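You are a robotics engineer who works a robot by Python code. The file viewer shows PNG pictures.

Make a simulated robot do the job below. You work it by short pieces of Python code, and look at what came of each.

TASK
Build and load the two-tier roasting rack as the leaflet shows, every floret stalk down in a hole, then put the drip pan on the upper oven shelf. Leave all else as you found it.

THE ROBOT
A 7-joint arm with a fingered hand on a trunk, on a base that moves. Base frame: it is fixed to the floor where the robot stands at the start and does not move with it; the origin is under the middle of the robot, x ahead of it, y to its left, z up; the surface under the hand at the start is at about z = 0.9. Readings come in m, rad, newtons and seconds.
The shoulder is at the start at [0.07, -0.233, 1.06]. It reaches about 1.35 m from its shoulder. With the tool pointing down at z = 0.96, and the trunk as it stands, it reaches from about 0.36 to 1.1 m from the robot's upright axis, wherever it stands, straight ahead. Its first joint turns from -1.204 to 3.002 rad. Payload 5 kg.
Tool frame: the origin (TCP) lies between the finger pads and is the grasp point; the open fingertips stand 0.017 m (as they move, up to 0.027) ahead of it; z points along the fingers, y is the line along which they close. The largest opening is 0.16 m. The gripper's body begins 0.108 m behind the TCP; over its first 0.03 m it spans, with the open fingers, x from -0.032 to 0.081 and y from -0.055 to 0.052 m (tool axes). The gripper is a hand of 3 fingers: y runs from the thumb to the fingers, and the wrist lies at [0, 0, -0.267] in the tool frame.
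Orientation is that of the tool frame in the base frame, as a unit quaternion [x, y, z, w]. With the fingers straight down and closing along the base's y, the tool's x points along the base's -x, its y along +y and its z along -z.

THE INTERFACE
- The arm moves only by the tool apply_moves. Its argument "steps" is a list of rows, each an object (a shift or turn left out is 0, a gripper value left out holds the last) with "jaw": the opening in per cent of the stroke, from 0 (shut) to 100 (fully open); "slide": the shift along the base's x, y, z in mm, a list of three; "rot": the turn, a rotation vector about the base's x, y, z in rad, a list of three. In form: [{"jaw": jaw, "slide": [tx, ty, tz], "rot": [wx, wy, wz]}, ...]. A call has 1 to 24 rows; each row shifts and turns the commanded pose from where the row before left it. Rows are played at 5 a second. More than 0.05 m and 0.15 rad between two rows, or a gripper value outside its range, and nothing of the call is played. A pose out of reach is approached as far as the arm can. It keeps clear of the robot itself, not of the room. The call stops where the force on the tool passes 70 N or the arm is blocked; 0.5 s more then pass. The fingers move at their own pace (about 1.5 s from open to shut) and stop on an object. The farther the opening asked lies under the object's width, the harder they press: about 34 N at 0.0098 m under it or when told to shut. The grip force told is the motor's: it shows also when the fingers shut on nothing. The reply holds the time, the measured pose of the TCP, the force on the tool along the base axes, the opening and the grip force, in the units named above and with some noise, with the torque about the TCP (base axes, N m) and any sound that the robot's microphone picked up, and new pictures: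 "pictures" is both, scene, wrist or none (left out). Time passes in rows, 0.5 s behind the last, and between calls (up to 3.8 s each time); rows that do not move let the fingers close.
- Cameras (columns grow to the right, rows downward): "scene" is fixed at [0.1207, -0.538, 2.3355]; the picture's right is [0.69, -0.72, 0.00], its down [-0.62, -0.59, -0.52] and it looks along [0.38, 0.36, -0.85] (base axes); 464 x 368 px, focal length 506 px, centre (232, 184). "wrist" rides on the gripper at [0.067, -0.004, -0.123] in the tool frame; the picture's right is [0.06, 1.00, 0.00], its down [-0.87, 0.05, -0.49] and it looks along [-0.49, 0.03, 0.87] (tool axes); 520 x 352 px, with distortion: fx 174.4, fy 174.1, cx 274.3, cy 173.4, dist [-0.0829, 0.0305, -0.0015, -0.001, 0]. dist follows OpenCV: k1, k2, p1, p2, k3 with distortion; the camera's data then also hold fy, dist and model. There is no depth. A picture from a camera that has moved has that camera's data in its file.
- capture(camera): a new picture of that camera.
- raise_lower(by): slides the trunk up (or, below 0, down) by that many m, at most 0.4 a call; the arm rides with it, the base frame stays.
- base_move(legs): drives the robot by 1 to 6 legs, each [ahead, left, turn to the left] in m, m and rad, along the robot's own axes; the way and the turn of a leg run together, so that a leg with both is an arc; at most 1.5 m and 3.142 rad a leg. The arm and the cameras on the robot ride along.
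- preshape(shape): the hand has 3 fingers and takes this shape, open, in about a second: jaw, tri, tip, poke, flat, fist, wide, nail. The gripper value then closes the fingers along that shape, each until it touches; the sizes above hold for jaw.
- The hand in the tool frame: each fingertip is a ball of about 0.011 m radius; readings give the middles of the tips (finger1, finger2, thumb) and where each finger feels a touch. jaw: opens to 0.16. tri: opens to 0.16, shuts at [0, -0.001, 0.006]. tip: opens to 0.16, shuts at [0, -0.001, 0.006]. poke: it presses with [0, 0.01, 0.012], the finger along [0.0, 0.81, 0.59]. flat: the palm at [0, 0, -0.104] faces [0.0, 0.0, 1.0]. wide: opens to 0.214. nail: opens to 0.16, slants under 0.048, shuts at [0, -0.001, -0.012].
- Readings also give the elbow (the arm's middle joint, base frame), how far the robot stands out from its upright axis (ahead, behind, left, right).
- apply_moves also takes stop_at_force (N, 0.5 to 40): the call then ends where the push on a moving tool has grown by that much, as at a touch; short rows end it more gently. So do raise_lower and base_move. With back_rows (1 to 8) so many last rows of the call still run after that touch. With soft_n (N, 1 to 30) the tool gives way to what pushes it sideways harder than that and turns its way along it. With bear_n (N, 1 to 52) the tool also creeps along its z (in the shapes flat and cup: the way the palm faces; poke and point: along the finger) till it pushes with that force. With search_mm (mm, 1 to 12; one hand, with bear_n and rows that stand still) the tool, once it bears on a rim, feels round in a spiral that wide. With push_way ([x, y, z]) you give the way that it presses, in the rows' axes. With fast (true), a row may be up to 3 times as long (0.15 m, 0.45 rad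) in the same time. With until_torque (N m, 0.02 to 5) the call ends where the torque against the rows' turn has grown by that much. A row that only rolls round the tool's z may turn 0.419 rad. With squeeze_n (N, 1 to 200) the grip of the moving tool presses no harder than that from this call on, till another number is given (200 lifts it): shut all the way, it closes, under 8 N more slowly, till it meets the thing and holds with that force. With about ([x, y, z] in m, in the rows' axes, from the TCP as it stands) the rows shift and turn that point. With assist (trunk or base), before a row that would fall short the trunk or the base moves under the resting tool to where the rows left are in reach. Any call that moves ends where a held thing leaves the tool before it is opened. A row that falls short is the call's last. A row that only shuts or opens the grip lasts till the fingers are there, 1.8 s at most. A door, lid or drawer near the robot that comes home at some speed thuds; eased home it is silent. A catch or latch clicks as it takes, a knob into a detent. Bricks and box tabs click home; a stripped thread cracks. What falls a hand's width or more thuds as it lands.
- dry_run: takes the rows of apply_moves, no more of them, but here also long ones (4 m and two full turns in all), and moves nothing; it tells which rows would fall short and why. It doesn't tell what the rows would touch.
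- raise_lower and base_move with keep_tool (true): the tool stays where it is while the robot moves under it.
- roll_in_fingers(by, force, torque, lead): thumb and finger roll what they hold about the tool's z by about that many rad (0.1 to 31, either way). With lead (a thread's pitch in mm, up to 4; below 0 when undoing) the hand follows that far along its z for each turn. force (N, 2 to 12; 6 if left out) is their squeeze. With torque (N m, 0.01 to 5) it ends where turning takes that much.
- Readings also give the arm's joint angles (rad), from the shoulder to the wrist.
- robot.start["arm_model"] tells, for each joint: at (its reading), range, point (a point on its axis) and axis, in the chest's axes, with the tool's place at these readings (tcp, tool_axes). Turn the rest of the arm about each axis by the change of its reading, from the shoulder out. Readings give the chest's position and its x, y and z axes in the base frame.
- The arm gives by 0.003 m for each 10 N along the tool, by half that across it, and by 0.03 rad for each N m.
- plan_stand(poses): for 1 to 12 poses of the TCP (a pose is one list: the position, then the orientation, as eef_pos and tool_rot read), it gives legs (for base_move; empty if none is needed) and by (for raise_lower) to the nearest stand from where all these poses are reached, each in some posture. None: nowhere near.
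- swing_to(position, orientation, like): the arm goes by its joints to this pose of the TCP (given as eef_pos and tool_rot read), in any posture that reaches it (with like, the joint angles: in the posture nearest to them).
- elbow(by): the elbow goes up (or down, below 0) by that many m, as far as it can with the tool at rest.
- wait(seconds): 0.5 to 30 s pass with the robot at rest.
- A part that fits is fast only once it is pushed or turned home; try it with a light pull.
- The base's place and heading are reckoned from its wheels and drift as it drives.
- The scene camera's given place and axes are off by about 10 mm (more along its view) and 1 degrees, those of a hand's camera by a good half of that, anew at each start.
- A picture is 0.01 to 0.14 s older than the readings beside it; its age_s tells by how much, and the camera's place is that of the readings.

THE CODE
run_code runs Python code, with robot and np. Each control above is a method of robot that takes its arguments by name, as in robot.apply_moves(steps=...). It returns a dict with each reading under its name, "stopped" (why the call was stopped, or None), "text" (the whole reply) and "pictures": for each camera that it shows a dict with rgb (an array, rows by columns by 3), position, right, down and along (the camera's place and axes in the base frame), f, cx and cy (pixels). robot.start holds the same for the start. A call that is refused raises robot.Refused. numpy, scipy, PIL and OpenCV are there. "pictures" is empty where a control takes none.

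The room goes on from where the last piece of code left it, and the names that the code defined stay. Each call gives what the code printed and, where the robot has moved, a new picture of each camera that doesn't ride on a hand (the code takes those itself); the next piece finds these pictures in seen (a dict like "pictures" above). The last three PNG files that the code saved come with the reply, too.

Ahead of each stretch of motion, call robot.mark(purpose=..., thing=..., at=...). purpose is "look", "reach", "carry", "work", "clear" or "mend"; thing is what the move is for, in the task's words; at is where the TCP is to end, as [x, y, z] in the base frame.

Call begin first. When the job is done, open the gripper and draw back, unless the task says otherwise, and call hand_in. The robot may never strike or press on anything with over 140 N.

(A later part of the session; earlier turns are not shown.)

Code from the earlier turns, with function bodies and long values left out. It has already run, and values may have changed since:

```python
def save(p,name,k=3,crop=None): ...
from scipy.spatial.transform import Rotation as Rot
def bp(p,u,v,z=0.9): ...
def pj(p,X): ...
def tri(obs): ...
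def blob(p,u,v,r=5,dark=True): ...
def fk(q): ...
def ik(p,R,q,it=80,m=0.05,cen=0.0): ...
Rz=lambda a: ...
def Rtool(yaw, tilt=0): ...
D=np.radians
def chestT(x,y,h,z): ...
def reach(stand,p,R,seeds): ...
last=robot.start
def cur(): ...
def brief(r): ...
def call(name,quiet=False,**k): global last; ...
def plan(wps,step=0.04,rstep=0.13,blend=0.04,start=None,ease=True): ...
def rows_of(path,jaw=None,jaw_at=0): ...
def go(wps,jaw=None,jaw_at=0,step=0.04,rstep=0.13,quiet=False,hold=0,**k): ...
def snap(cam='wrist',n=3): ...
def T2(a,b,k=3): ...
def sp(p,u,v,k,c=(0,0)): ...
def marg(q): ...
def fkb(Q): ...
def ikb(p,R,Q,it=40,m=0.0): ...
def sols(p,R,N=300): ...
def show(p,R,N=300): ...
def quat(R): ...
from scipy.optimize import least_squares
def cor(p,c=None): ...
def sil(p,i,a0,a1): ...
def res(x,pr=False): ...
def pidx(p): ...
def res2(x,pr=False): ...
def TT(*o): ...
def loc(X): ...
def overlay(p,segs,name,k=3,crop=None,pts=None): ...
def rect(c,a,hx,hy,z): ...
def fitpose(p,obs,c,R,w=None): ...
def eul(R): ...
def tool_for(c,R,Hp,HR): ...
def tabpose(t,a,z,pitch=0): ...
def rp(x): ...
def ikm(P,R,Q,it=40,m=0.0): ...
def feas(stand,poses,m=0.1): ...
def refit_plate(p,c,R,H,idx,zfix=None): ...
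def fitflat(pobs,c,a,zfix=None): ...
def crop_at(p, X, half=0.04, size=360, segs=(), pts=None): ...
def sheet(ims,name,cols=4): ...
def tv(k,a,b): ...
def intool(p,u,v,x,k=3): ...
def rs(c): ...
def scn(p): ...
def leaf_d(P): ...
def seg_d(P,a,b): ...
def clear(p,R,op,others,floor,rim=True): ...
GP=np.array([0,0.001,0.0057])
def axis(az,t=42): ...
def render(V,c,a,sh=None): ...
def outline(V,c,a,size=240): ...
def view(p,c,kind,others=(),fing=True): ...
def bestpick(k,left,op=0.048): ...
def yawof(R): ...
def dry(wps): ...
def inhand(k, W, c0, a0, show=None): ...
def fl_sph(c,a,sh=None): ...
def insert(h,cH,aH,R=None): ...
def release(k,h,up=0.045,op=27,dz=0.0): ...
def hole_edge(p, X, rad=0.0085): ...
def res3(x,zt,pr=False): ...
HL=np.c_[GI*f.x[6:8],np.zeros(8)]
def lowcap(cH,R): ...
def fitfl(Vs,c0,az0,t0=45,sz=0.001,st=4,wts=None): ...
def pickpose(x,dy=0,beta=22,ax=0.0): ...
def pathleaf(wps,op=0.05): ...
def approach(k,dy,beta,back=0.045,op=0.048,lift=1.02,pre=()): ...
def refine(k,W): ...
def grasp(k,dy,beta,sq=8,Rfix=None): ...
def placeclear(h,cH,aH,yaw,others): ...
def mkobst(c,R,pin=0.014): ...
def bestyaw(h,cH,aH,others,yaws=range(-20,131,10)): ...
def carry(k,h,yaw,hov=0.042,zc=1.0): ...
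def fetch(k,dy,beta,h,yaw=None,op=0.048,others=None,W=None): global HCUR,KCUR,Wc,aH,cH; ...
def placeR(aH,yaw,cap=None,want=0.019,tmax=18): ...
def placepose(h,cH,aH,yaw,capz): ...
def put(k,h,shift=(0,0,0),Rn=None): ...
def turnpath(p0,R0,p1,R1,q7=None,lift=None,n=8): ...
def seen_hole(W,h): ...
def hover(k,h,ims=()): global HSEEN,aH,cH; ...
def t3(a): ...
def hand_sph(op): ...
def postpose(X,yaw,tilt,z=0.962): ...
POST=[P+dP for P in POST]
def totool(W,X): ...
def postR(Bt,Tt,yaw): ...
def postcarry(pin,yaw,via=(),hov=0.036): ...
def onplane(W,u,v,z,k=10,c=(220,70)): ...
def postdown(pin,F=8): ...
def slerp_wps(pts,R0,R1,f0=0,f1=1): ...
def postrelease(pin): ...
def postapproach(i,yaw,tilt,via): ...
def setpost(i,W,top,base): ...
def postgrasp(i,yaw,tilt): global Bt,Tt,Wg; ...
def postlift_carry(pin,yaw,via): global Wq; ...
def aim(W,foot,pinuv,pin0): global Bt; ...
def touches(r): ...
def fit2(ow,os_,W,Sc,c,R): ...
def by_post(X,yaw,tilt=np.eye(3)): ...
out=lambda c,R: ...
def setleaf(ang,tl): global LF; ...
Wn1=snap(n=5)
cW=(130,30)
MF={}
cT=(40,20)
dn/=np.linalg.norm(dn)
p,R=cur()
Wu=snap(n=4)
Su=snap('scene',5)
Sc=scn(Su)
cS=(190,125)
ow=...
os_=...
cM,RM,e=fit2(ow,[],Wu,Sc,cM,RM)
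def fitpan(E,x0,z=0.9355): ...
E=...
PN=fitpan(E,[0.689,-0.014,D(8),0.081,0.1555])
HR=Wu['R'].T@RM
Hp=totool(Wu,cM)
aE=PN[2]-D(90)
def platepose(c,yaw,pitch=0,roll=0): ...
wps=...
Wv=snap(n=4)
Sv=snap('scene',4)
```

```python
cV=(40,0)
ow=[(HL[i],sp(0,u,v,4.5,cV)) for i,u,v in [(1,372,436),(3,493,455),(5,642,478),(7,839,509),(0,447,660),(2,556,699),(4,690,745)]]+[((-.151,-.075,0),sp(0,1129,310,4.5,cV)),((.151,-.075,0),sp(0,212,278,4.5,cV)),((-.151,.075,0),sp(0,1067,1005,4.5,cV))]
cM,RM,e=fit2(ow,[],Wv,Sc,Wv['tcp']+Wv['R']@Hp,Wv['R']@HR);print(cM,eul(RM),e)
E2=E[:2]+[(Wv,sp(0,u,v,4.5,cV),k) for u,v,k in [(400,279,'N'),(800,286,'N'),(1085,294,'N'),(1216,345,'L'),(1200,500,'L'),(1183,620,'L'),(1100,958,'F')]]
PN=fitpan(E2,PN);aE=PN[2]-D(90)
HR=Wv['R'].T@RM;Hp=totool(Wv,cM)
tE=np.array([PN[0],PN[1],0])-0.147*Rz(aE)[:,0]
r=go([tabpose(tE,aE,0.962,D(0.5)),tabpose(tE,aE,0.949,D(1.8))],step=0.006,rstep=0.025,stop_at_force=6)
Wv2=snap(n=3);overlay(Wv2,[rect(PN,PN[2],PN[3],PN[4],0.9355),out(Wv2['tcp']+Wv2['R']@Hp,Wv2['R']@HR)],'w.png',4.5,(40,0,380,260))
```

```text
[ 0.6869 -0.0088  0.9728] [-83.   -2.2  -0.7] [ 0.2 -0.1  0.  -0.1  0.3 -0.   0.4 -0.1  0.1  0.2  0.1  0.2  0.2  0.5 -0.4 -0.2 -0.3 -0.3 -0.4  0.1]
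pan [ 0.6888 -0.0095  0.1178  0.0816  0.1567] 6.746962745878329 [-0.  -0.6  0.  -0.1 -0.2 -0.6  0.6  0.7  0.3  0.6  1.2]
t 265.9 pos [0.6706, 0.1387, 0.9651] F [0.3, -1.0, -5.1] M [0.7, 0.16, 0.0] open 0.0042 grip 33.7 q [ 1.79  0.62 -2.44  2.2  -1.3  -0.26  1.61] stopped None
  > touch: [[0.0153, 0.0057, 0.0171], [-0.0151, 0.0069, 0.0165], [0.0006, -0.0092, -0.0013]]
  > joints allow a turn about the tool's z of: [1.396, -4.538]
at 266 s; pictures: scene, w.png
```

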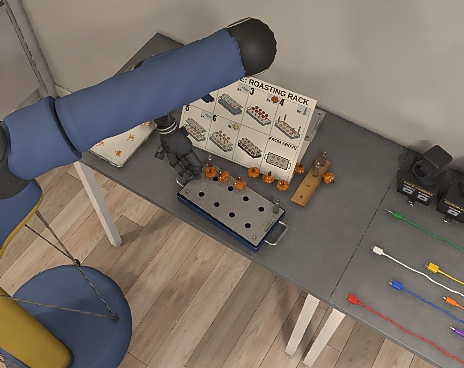

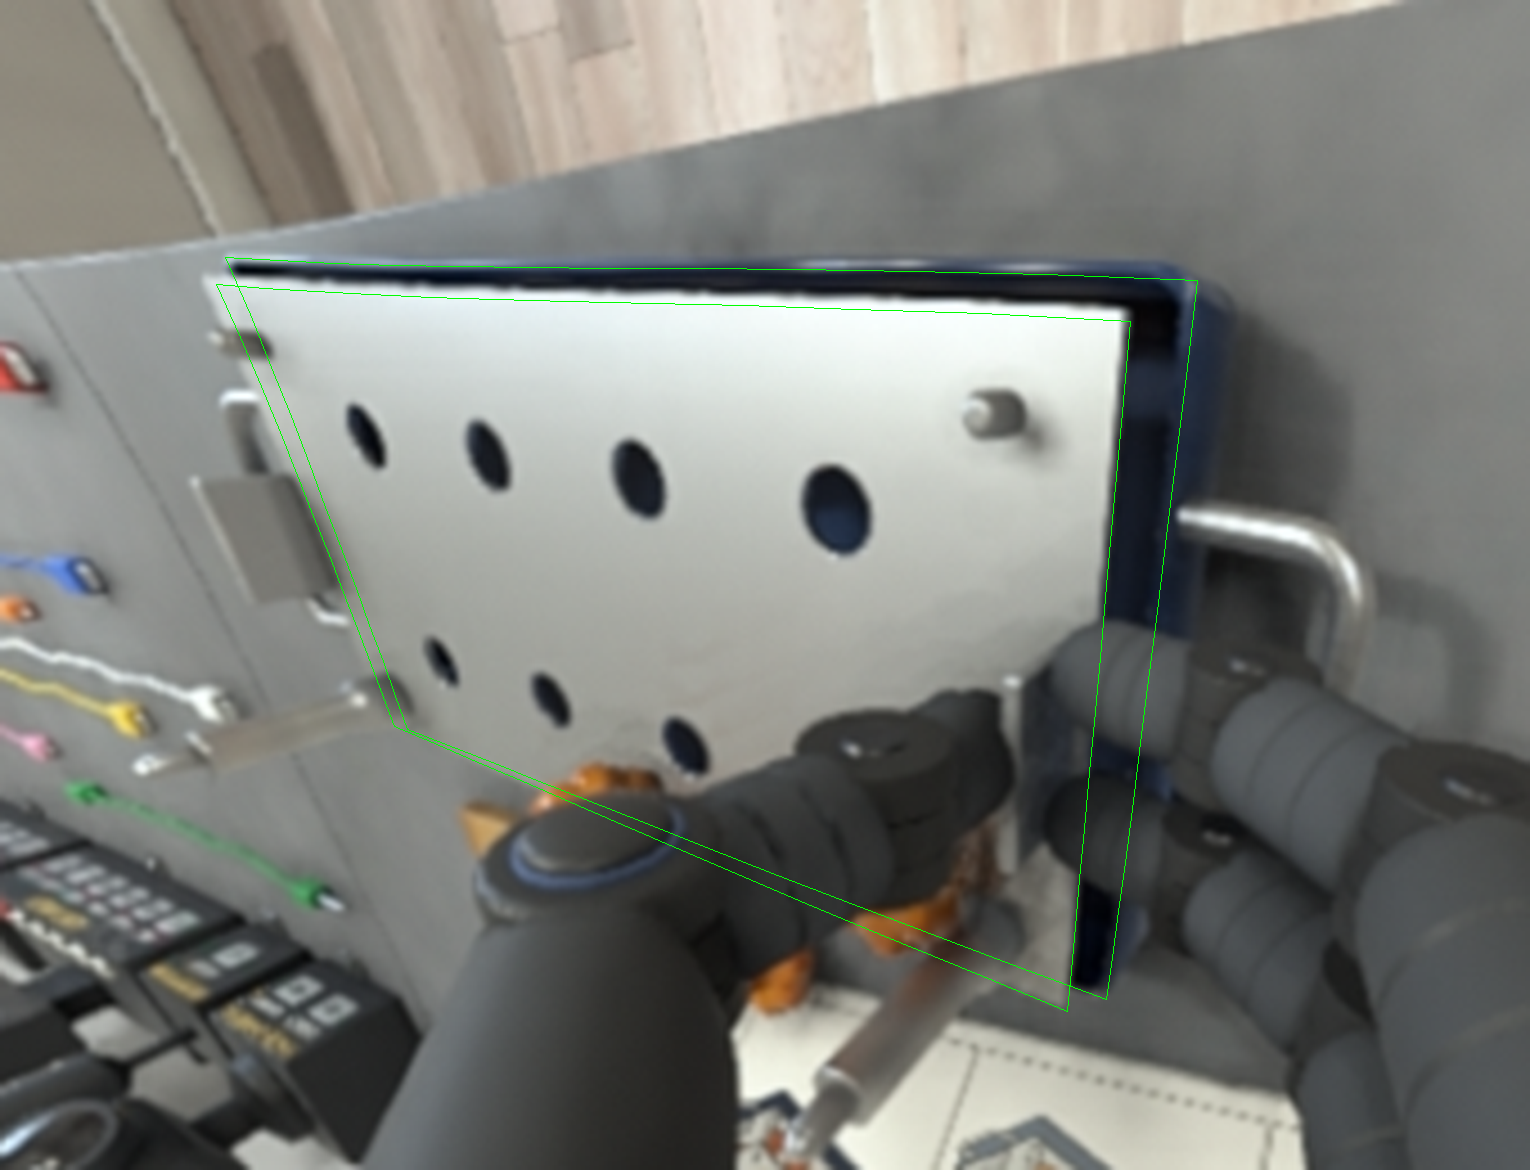

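```python
r=go([tabpose(tE+[-0.0005,0,0],aE,0.9425,D(3.0)),tabpose(tE+[-0.0005,0,0],aE,0.938,D(3.0))],step=0.002,rstep=0.01,stop_at_force=5)
Wv3=snap(n=3)
print(cur()[0]+cur()[1]@(Hp+HR@[-0.147,0,0]),eul(cur()[1]@HR))
overlay(Wv3,[],'w.png',4.5,(40,0,380,260))
```

```text
t 268.0 pos [0.6679, 0.1376, 0.9532] F [-0.4, 0.1, -2.9] M [0.43, 0.12, -0.02] open 0.0043 grip 33.6 q [ 1.78  0.64 -2.44  2.2  -1.28 -0.29  1.6 ] stopped None
  > touch: [[0.014, 0.0062, 0.0167], [-0.0148, -0.0002, 0.0081], [-0.0002, -0.0088, 0.0004]]
  > joints allow a turn about the tool's z of: [1.396, -4.538]
[0.6698 0.1359 0.938 ] [-83.2   3.1   0.3]
at 268 s; pictures: scene, w.png
```

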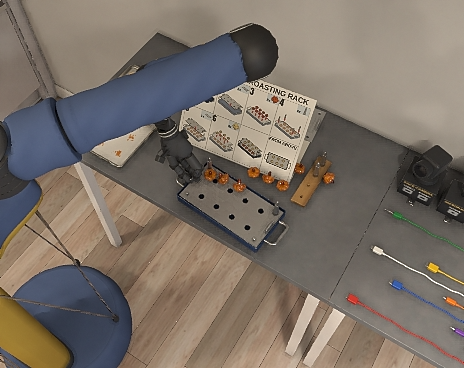

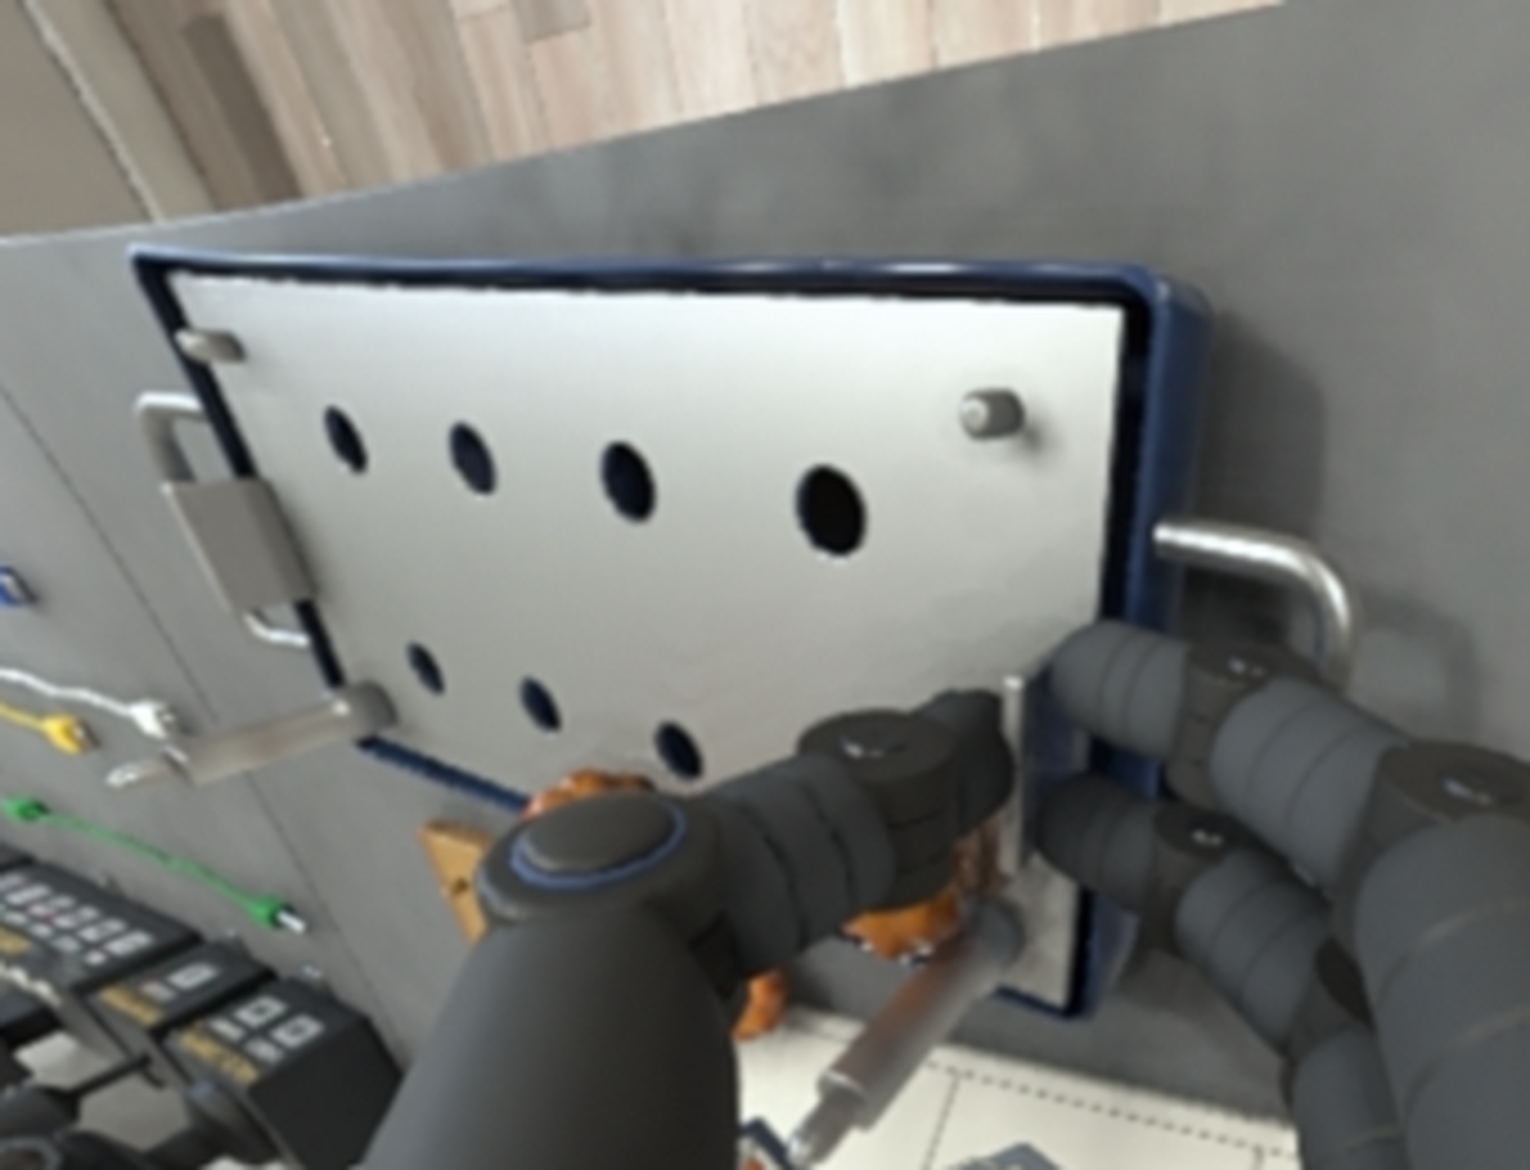

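```python
call('apply_moves',steps=[{'slide':[0,0,-1.5]},{'slide':[0,0,-1.5]},{'slide':[0,0,0]}],squeeze_n=8)
call('apply_moves',steps=[{'jaw':0}]*4,squeeze_n=2)
robot.mark(purpose='clear',thing='lower rack plate',at=[0.67,0.13,1.03])
call('apply_moves',steps=[{'jaw':5},{'jaw':8},{'jaw':13},{'jaw':13}],squeeze_n=8)
p,R=cur()
wps=[(p+[-0.003,0.004,0.04],R),(p+[-0.005,-0.01,0.075],Rtool(D(7),D(5))@Rot.from_rotvec([0,0,0]).as_matrix()),([0.715,0.04,1.045],Rtool(D(10),D(5)))]
print(dry(wps),pathleaf(wps,0.12))
go(wps,jaw=75,jaw_at=1.6,step=0.025,rstep=0.12)
Wx=snap(n=5);Sx=snap('scene',5);save(Wx,'w.png',4.4,(70,60,420,320))
```

```text
t 269.0 pos [0.6692, 0.1391, 0.9518] F [1.5, -0.9, 1.3] M [0.11, 0.05, -0.04] open 0.0049 grip 9.3 q [ 1.77  0.63 -2.44  2.19 -1.28 -0.29  1.6 ] stopped None
  > touch: [[0.0152, 0.0038, 0.0109], [-0.015, 0.0021, 0.0096], [-0.0001, -0.0085, -0.001]]
  > joints allow a turn about the tool's z of: [1.396, -4.538]
t 270.0 pos [0.6688, 0.1387, 0.9525] F [0.1, -0.6, 2.8] M [0.08, -0.02, 0.02] open 0.0057 grip 1.7 q [ 1.77  0.63 -2.44  2.19 -1.29 -0.29  1.61] stopped None
  > mean force: [0.05, -0.34, 1.56]
  > touch: [[0.0152, 0.0063, 0.0123], [-0.0156, 0.0078, 0.0137], [-0.0005, -0.0088, 0.0013]]
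  > joints allow a turn about the tool's z of: [1.396, -4.538]
t 272.8 pos [0.6693, 0.1385, 0.9562] F [0.8, -3.2, 8.8] M [0.25, 0.05, -0.01] open 0.0232 grip 0.0 q [ 1.78  0.62 -2.44  2.19 -1.3  -0.28  1.61] stopped None
  > mean force: [0.13, -1.32, 4.12]
  > touch: [[0.0151, 0.0453, -0.0005], [-0.0145, 0.0438, -0.0007], -]
  > joints allow a turn about the tool's z of: [1.396, -4.538]
every row is in reach 0.09854437316531005
t 275.7 pos [0.7142, 0.0406, 1.0384] F [-0.3, 1.2, -0.2] M [0.0, -0.02, 0.01] open 0.1165 grip 0.2 q [ 1.92  1.34 -2.22  2.2  -1.2  -0.16  0.83] stopped None
  > joints allow a turn about the tool's z of: [2.094, -3.84]
at 276 s; pictures: scene, w.png
```

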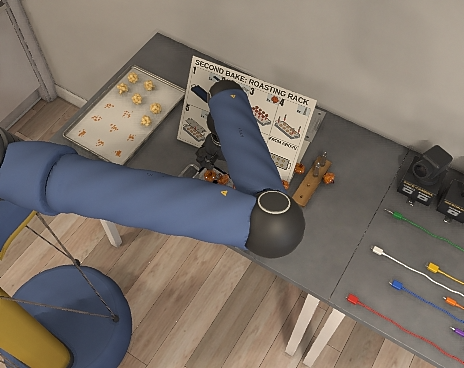

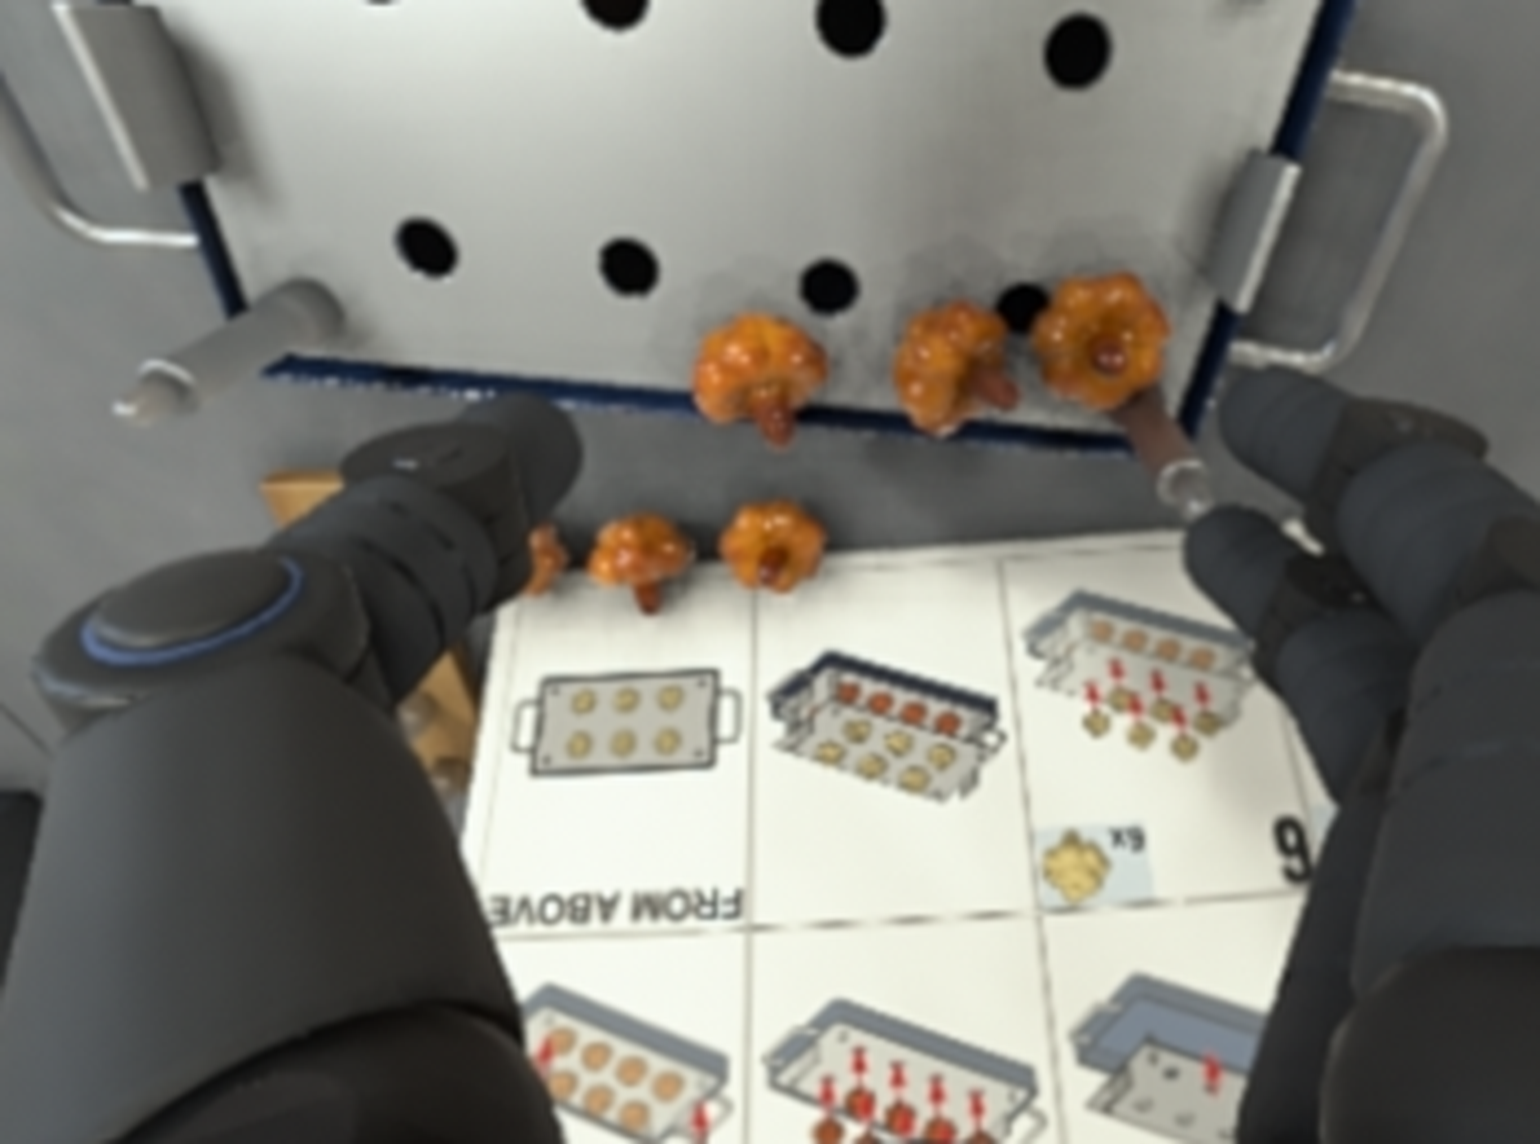

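```python
cX=(70,60)
ox=[(HL[i],blob(Wx,*sp(0,u,v,4.4,cX),r)) for i,u,v,r in [(0,427,247,11),(2,630,266,10),(4,829,286,10),(7,1078,51,12),(5,851,18,12),(3,616,-8,12)]]
cL,aL,e=fitflat([(Wx,ox)],np.array([0.688,-0.01,0.9306]),aE);print(cL,np.degrees(aL),e)
cL,aL,e=fitflat([(Wx,ox)],np.array([0.688,-0.01,0.9306]),aE,zfix=0.9306);RL=Rz(aL);HW=cL+HL@RL.T;print(cL,np.degrees(aL),e)
def support(a):
    P,r=fl_sph(np.zeros(3),a);return -(P[:,2]-r).min()
print([(t,round(support(axis(0,t))*1000,1)) for t in range(0,181,15)])
def fitgen(obs,floor,c0,inits,others=()):
    # obs: (picture, tip px or None, weight)
    Vs=[(view(p,c0,'r',others),p,t,w) for p,t,w in obs]
    def r(x):
        a=axis(x[3],x[4]);o=[[(x[2]-floor-support(a))/0.001*3]]
        for V,p,t,w in Vs:
            o.append((w*V['w']*(render(V,x[:3],a)-V['m'])).ravel())
            if t is not None:o.append(w*6*(pj(cor(p) if 'dist' in p else p,x[:3]+0.024*a)[0]-t))
        return np.concatenate(o)
    fs=sorted([least_squares(r,np.r_[c0,az,t],x_scale=[1e-3]*3+[5,5],max_nfev=25) for az,t in inits],key=lambda f:f.cost)
    x=fs[0].x.copy();a=axis(x[3],x[4]);x[3]=np.degrees(np.arctan2(a[1],a[0]));x[4]=np.degrees(np.arccos(-a[2]))
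    print(x,[(np.round(f.x[3:]),round(f.cost)) for f in fs])
    return x,[outline(V,x[:3],a,280) for V,p,t,w in Vs]
px=cor(Wx);X_=lambda u,v:sp(0,u,v,4.4,cX)
C0={'B':bp(px,*X_(760,368),0.949),'D':bp(px,*X_(948,368),0.949),'F':bp(px,*X_(1100,340),0.945),'E':bp(px,*X_(773,545),0.915),'C':bp(px,*X_(640,550),0.915)}
ims=[]
for n,t,fl,ini in [('B',(778,428),0.9306,[(0,70),(0,120)]),('D',(1003,393),0.9306,[(70,60),(70,110)]),('F',(1107,357),0.9306,[(0,175)]),('E',(772,570),0.9,[(180,160)]),('C',(649,600),0.9,[(0,140)])]:
    MF[n],im=fitgen([(Wx,X_(*t),1)],fl,C0[n],ini,[C0[j] for j in C0 if j!=n]);ims+=im
sheet(ims,'c.png',5);save(Sv,'s.png',10,(195,145,345,215))
```

```text
[ 0.6868 -0.0126  0.9305] -82.96350589413758 [ 0.  -0.   0.  -0.   0.1  0.  -0.   0.  -0.1  0.1 -0.1 -0.1 -0. ]
[ 0.6868 -0.0126  0.9306] -82.96313901177955 [ 0.  -0.   0.  -0.   0.1  0.   0.   0.  -0.1  0.1 -0.1 -0.1  0. ]
[(0, np.float64(27.4)), (15, np.float64(26.6)), (30, np.float64(24.3)), (45, np.float64(20.7)), (60, np.float64(19.4)), (75, np.float64(19.5)), (90, np.float64(19.1)), (105, np.float64(17.9)), (120, np.float64(16.0)), (135, np.float64(15.0)), (150, np.float64(14.6)), (165, np.float64(13.6)), (180, np.float64(12.3))]
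[  0.7426   0.0049   0.9454  48.8233 144.7912] [(array([ 49., 145.]), 13), (array([25., 85.]), 14)]
[ 0.7257  0.0592  0.9502 68.6402 79.2136] [(array([69., 79.]), 17), (array([69., 79.]), 17)]
[   0.7108    0.1039    0.9444 -126.3471  165.8783] [(array([ 54., 194.]), 95)]
[  0.8326   0.0205   0.9135 158.815  169.0599] [(array([159., 169.]), 35)]
[  0.8474  -0.0317   0.9147  45.548  147.3152] [(array([ 46., 147.]), 82)]
at 276 s; pictures: c.png, s.png
```

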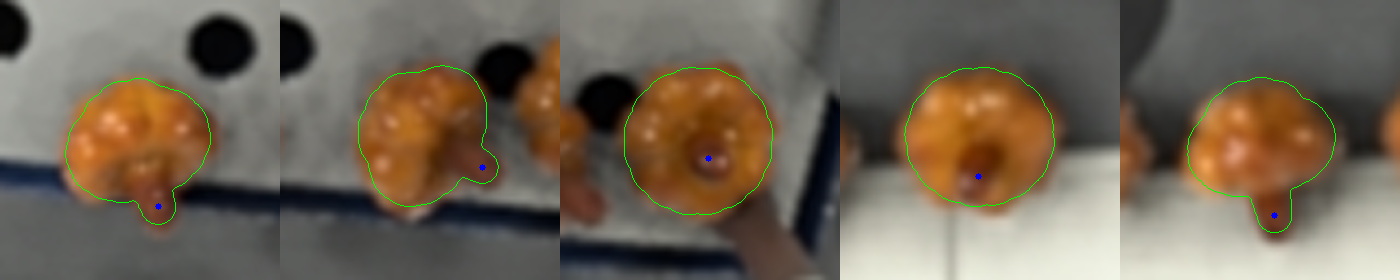

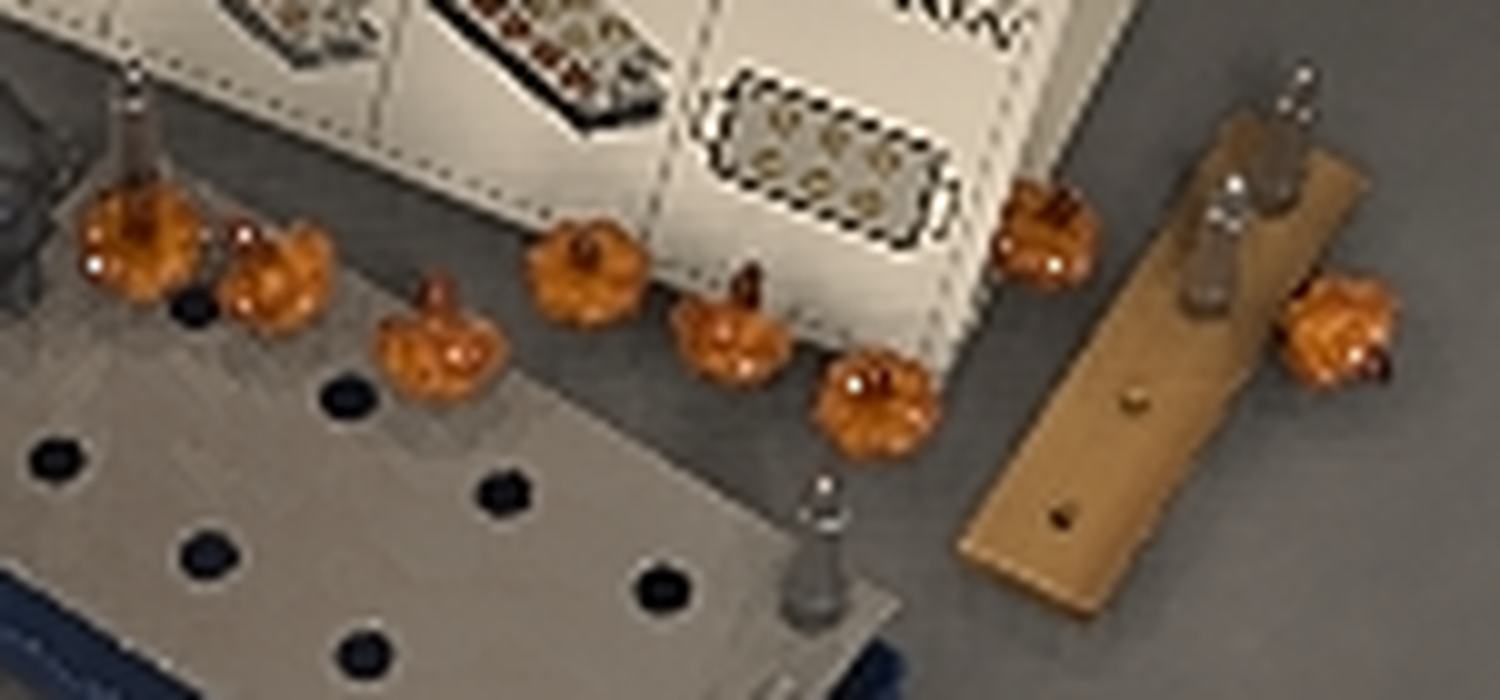

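```python
cM0,RM0,e=fit2([(HL[i],sp(0,u,v,5,cW)) for i,u,v in [(2,423,173),(5,831,219),(4,588,388),(7,951,436),(6,722,562)]],[],Wn1,Sc,np.array([0.7981,-0.0844,0.9377]),Rot.from_euler('ZYX',[-71.4,1.1,-7.3],degrees=True).as_matrix());print(cM0,eul(RM0),e)
Q=RL@RM0.T;Wn1m=dict(Wn1);Wn1m['position']=cL+Q@(np.array(Wn1['position'])-cM0)
for kk in('right','down','along'):Wn1m[kk]=Q@np.array(Wn1[kk])
N_=lambda u,v:sp(0,u,v,5,cW)
for n,a,b,c,d in [('B',(760,368),(458,385),(778,428),(424,462)),('D',(948,368),(627,548),(1003,393),(646,630)),('F',(1100,340),(754,652),(1107,357),(750,685))]:
    cc=tri([(px,*X_(*a)),(cor(Wn1m),*N_(*b))]);t=tri([(px,*X_(*c)),(cor(Wn1m),*N_(*d))]);dd=t[0]-cc[0];print(n,cc,dd,np.degrees(np.arctan2(dd[1],dd[0])),np.degrees(np.arccos(-dd[2]/np.linalg.norm(dd))))
ims=[]
for n,t,t2,ini in [('B',(778,428),(424,462),[(20,80),(40,140)]),('D',(1003,393),(646,630),[(70,80),(100,135)]),('F',(1107,357),(750,685),[(0,175)])]:
    MF[n],im=fitgen([(Wx,X_(*t),1),(Wn1m,N_(*t2),0.5)],0.9306,C0[n],ini,[C0[j] for j in C0 if j!=n]);ims+=im
sheet(ims,'c.png',6)
```

```text
[ 0.7998 -0.0871  0.9346] [-71.5   0.8  -7.3] [-0.  -0.  -0.  -0.1  0.2  0.1  0.   0.  -0.1 -0.1]
B (array([0.7508, 0.0054, 0.9305]), [array([-0.,  0.]), array([ 0., -0.])]) [0.0095 0.0095 0.0201] 44.72738601829287 146.2750909188221
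D (array([0.7329, 0.0639, 0.9369]), [array([ 0.3, -0.6]), array([-0.6,  0.2])]) [-0.008   0.0106  0.0309] 127.1624530786057 156.66685323936164
F (array([0.7082, 0.1012, 0.9529]), [array([-0.1,  0.1]), array([ 0.1, -0. ])]) [-0.0039 -0.0057  0.0236] -124.16210148297975 163.67498853522753
[ 0.7399  0.0049  0.95   25.1904 85.5087] [(array([25., 86.]), 137), (array([ 47., 145.]), 162)]
[  0.7279   0.0606   0.9457  96.1851 140.8387] [(array([ 96., 141.]), 123), (array([71., 85.]), 156)]
[   0.7108    0.1041    0.9447 -125.8118  165.796 ] [(array([ 54., 194.]), 118)]
at 276 s; pictures: c.png
```

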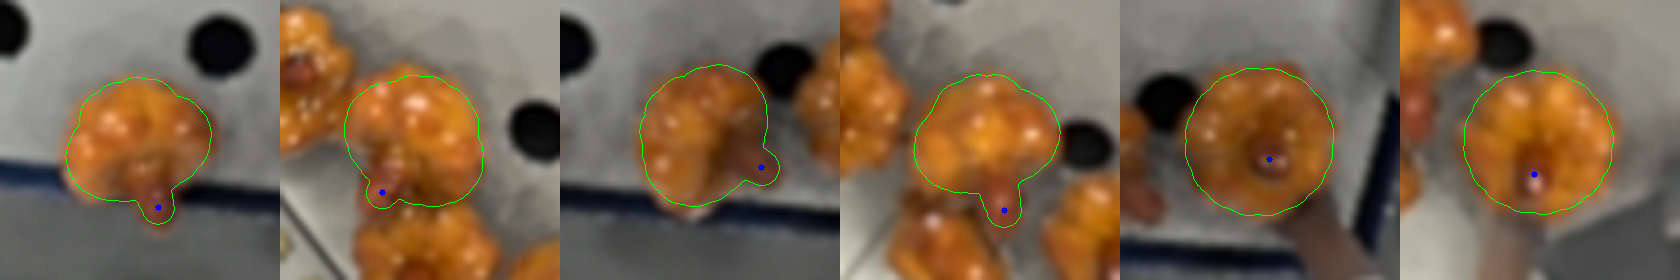

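```python
MF['B']=np.array([0.7426,0.0049,0.9454,47,145.])
MF['A']=np.r_[bp(scn(Sv),*sp(0,878,405,10,(195,145)),0.914)+[0,-0.003,0],180,170]
MF['G']=np.array([0.9495,-0.079,0.917,0,175.]);MF['H']=np.array([0.983,-0.174,0.9195,-70,45.])
LOOSE=set('ABCDEFGH');PLACED={};SETP=[0,2]
def world():
    L=lambda x,y,z:cL+RL@[x,y,z];O=[]
    for i,(sx,sy) in enumerate([(-1,1),(-1,-1),(1,1),(1,-1)]):
        O.append((L(sx*.132,sy*.058,0),L(sx*.132,sy*.058,0.068),0.008) if i in SETP else (L(sx*.132,sy*.058,0),L(sx*.132,sy*.058,0.011),0.004))
    O+=[(L(sx*.146,-.019,z),L(sx*.146,.019,z),0.002) for sx in(1,-1) for z in(0.008,0.016,0.024)]
    for z in (0.003,-0.012):
        r_=[L(sx*.156,sy*.081,z) for sx,sy in[(1,1),(1,-1),(-1,-1),(-1,1),(1,1)]];O+=[(a,b,0.002) for a,b in zip(r_[:-1],r_[1:])]
    for sx in(1,-1):
        r_=[L(sx*x,y,-0.003) for x,y in[(.156,-.042),(.192,-.042),(.192,.042),(.156,.042)]];O+=[(a,b,0.005) for a,b in zip(r_[:-1],r_[1:])]
    O+=[(X,X-[0,0,0.08],0.008) for X in FREEPOST]
    ub=(POST[3]-POST[0])/np.linalg.norm(POST[3]-POST[0]);vb=np.array([-ub[1],ub[0],0])
    O+=[(np.r_[(POST[0]-0.02*ub+s*vb)[:2],0.907],np.r_[(POST[3]+0.02*ub+s*vb)[:2],0.907],0.009) for s in(-0.013,0,0.013)]
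    O+=[(np.r_[X[:2],0.915],np.r_[X[:2],0.924],0.003) for X in POST[:2]]
    return O
FREEPOST=[POST[2],POST[3]]
def hclear(p,R,op,skip,O,det=False):
    S=hand_sph(op);P=p+S[:,:3]@R.T;r=S[:,3]
    l=(P-cL)@RL;ins=(np.abs(l[:,0])<0.158)&(np.abs(l[:,1])<0.083)
    o={'floor':(P[:,2]-r-np.where(ins,0.9315,0.901)).min(),'leaf':(leaf_d(P)-r).min()-0.002,'obs':min((seg_d(P,a,b)-r).min()-rr for a,b,rr in O)}
    nb=[(np.linalg.norm(P-c,axis=1)-r).min()-0.019 for c in PLACED.values()]
    for j in LOOSE:
        if j!=skip: x=MF[j];nb+=[(np.linalg.norm(P-x[:3],axis=1)-r).min()-0.018,(np.linalg.norm(P-x[:3]-0.022*axis(*x[3:]),axis=1)-r).min()-0.005]
    o['nb']=min(nb+[1])
    return {k:round(v*1000) for k,v in o.items()} if det else min(o.values())
def flippose(x,yaw,beta,floor):
    R=Rtool(D(yaw),D(beta));p=x[:3]+0.001*axis(*x[3:])-R@GP
    low=(p+np.array([[0.015,0.03,0.006],[-0.015,0.03,0.006]])@R.T)[:,2].min()-0.011
    p[2]+=max(0,floor+0.0022-low);return p,R
O=world()
for n in 'BDF':
    x=MF[n]
    for yaw in range(-60,181,20):
        p,R=flippose(x,yaw,32,0.9315);a=R.T@axis(*x[3:]);c=hclear(p,R,0.047,n,O,True)
        if min(c.values())>-6: print(n,yaw,c,np.round(a,2),'gamma',round(np.degrees(np.arccos(a[2]))))
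```

```text
B -60 {'floor': 10, 'leaf': 72, 'obs': -1, 'nb': 16} [-0.29  0.55 -0.78] gamma 142
B -40 {'floor': 2, 'leaf': 77, 'obs': 1, 'nb': 1} [-0.46  0.57 -0.68] gamma 133
B 20 {'floor': 2, 'leaf': 98, 'obs': 11, 'nb': 0} [-0.87  0.26 -0.42] gamma 115
B 40 {'floor': 2, 'leaf': 92, 'obs': 7, 'nb': -2} [-0.92  0.07 -0.39] gamma 113
B 60 {'floor': 2, 'leaf': 82, 'obs': 7, 'nb': 3} [-0.91 -0.13 -0.4 ] gamma 113
B 80 {'floor': 2, 'leaf': 76, 'obs': 9, 'nb': 14} [-0.84 -0.31 -0.44] gamma 116
B 100 {'floor': 2, 'leaf': 69, 'obs': 10, 'nb': 25} [-0.73 -0.46 -0.51] gamma 121
B 120 {'floor': 2, 'leaf': 64, 'obs': 9, 'nb': 31} [-0.58 -0.55 -0.61] gamma 127
B 140 {'floor': 2, 'leaf': 62, 'obs': 7, 'nb': 19} [-0.41 -0.57 -0.71] gamma 135
B 160 {'floor': 2, 'leaf': 40, 'obs': 7, 'nb': 7} [-0.24 -0.53 -0.81] gamma 144
B 180 {'floor': 2, 'leaf': 22, 'obs': 5, 'nb': -3} [-0.1  -0.42 -0.9 ] gamma 154
D -60 {'floor': 2, 'leaf': 70, 'obs': -1, 'nb': 13} [ 0.08  0.25 -0.96] gamma 165
D 80 {'floor': 2, 'leaf': 74, 'obs': 7, 'nb': 3} [-0.93  0.18 -0.34] gamma 110
D 100 {'floor': 2, 'leaf': 67, 'obs': 7, 'nb': 14} [-0.95 -0.04 -0.32] gamma 109
D 120 {'floor': 2, 'leaf': 61, 'obs': 6, 'nb': 16} [-0.9  -0.25 -0.35] gamma 111
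D 140 {'floor': 2, 'leaf': 60, 'obs': 7, 'nb': 1} [-0.8  -0.44 -0.42] gamma 115
F 80 {'floor': 2, 'leaf': 77, 'obs': 0, 'nb': 12} [-0.33  0.11 -0.94] gamma 160
F 100 {'floor': 2, 'leaf': 70, 'obs': 5, 'nb': 24} [-0.37  0.18 -0.91] gamma 156
F 120 {'floor': 2, 'leaf': 65, 'obs': -5, 'nb': 13} [-0.43  0.22 -0.88] gamma 151
at 276 s; pictures: none, as the robot has not moved
```

```python
import inspect
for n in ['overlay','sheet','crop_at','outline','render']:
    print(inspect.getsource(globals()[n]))
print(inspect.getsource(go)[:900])
Wn=snap();Sn=snap('scene',4)
from PIL import Image
Image.fromarray(np.clip(Wn['rgb'],0,255).astype('uint8')).resize((1560,1056),Image.BICUBIC).save('w.png')
Image.fromarray(np.clip(Sn['rgb'],0,255).astype('uint8')).resize((1392,1104),Image.BICUBIC).save('s.png')
print(last['text'])
```

```text
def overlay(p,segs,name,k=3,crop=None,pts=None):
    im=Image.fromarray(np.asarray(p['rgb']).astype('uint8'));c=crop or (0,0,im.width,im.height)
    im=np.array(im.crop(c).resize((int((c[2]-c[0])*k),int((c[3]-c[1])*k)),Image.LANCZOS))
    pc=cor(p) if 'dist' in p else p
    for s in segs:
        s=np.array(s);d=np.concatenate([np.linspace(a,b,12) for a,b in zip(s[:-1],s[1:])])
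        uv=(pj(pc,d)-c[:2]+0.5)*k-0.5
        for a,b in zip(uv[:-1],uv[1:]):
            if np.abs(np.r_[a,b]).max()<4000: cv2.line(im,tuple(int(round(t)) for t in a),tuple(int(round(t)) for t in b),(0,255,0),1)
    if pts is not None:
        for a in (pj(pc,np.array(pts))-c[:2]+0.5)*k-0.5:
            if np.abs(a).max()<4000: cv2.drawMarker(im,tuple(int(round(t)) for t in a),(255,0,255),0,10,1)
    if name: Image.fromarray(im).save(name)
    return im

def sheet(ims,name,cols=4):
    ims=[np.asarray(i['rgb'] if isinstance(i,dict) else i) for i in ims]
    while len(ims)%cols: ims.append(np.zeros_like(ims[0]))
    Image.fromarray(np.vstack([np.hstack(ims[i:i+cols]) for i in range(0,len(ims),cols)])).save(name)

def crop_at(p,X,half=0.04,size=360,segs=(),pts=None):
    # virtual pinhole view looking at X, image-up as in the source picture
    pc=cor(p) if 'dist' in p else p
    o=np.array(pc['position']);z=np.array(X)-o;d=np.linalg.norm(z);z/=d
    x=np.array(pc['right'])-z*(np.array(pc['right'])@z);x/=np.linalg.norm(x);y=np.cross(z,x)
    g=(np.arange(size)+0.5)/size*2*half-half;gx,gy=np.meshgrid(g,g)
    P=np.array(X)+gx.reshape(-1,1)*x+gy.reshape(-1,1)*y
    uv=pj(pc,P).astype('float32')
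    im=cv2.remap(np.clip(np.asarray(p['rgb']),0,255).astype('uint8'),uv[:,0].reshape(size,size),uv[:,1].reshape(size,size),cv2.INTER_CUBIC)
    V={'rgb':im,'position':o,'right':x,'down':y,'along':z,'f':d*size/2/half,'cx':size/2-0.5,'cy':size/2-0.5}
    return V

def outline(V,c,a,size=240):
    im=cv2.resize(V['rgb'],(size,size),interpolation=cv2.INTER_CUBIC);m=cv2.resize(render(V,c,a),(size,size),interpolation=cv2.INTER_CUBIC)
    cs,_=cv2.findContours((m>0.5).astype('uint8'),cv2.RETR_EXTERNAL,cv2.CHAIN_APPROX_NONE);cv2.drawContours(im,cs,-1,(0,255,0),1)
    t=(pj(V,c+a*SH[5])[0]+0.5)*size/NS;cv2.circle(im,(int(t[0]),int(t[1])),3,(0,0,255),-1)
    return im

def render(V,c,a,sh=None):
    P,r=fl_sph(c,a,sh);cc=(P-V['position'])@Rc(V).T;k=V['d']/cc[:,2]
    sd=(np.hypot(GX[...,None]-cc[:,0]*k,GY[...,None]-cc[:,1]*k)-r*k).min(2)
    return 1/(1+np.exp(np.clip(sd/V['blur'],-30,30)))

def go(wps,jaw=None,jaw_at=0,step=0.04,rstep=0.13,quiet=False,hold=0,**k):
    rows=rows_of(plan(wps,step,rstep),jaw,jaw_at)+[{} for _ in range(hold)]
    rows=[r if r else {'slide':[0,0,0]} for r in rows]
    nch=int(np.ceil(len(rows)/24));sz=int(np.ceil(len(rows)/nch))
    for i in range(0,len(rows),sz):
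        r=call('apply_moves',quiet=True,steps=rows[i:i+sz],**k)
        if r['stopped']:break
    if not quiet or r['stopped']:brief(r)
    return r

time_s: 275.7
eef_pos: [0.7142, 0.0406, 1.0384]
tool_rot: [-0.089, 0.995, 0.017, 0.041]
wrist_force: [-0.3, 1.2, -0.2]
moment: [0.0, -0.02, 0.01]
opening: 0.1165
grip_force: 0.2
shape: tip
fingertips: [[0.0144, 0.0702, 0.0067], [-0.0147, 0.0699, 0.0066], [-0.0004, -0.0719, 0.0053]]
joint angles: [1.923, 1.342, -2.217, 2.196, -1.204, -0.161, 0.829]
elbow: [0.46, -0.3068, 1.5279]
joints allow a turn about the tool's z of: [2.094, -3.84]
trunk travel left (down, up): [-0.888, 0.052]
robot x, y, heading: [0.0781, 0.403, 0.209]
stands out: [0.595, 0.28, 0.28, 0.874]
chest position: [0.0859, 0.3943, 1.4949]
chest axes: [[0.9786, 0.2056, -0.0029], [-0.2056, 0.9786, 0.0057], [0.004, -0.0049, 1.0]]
at 276 s; pictures: w.png, s.png
```

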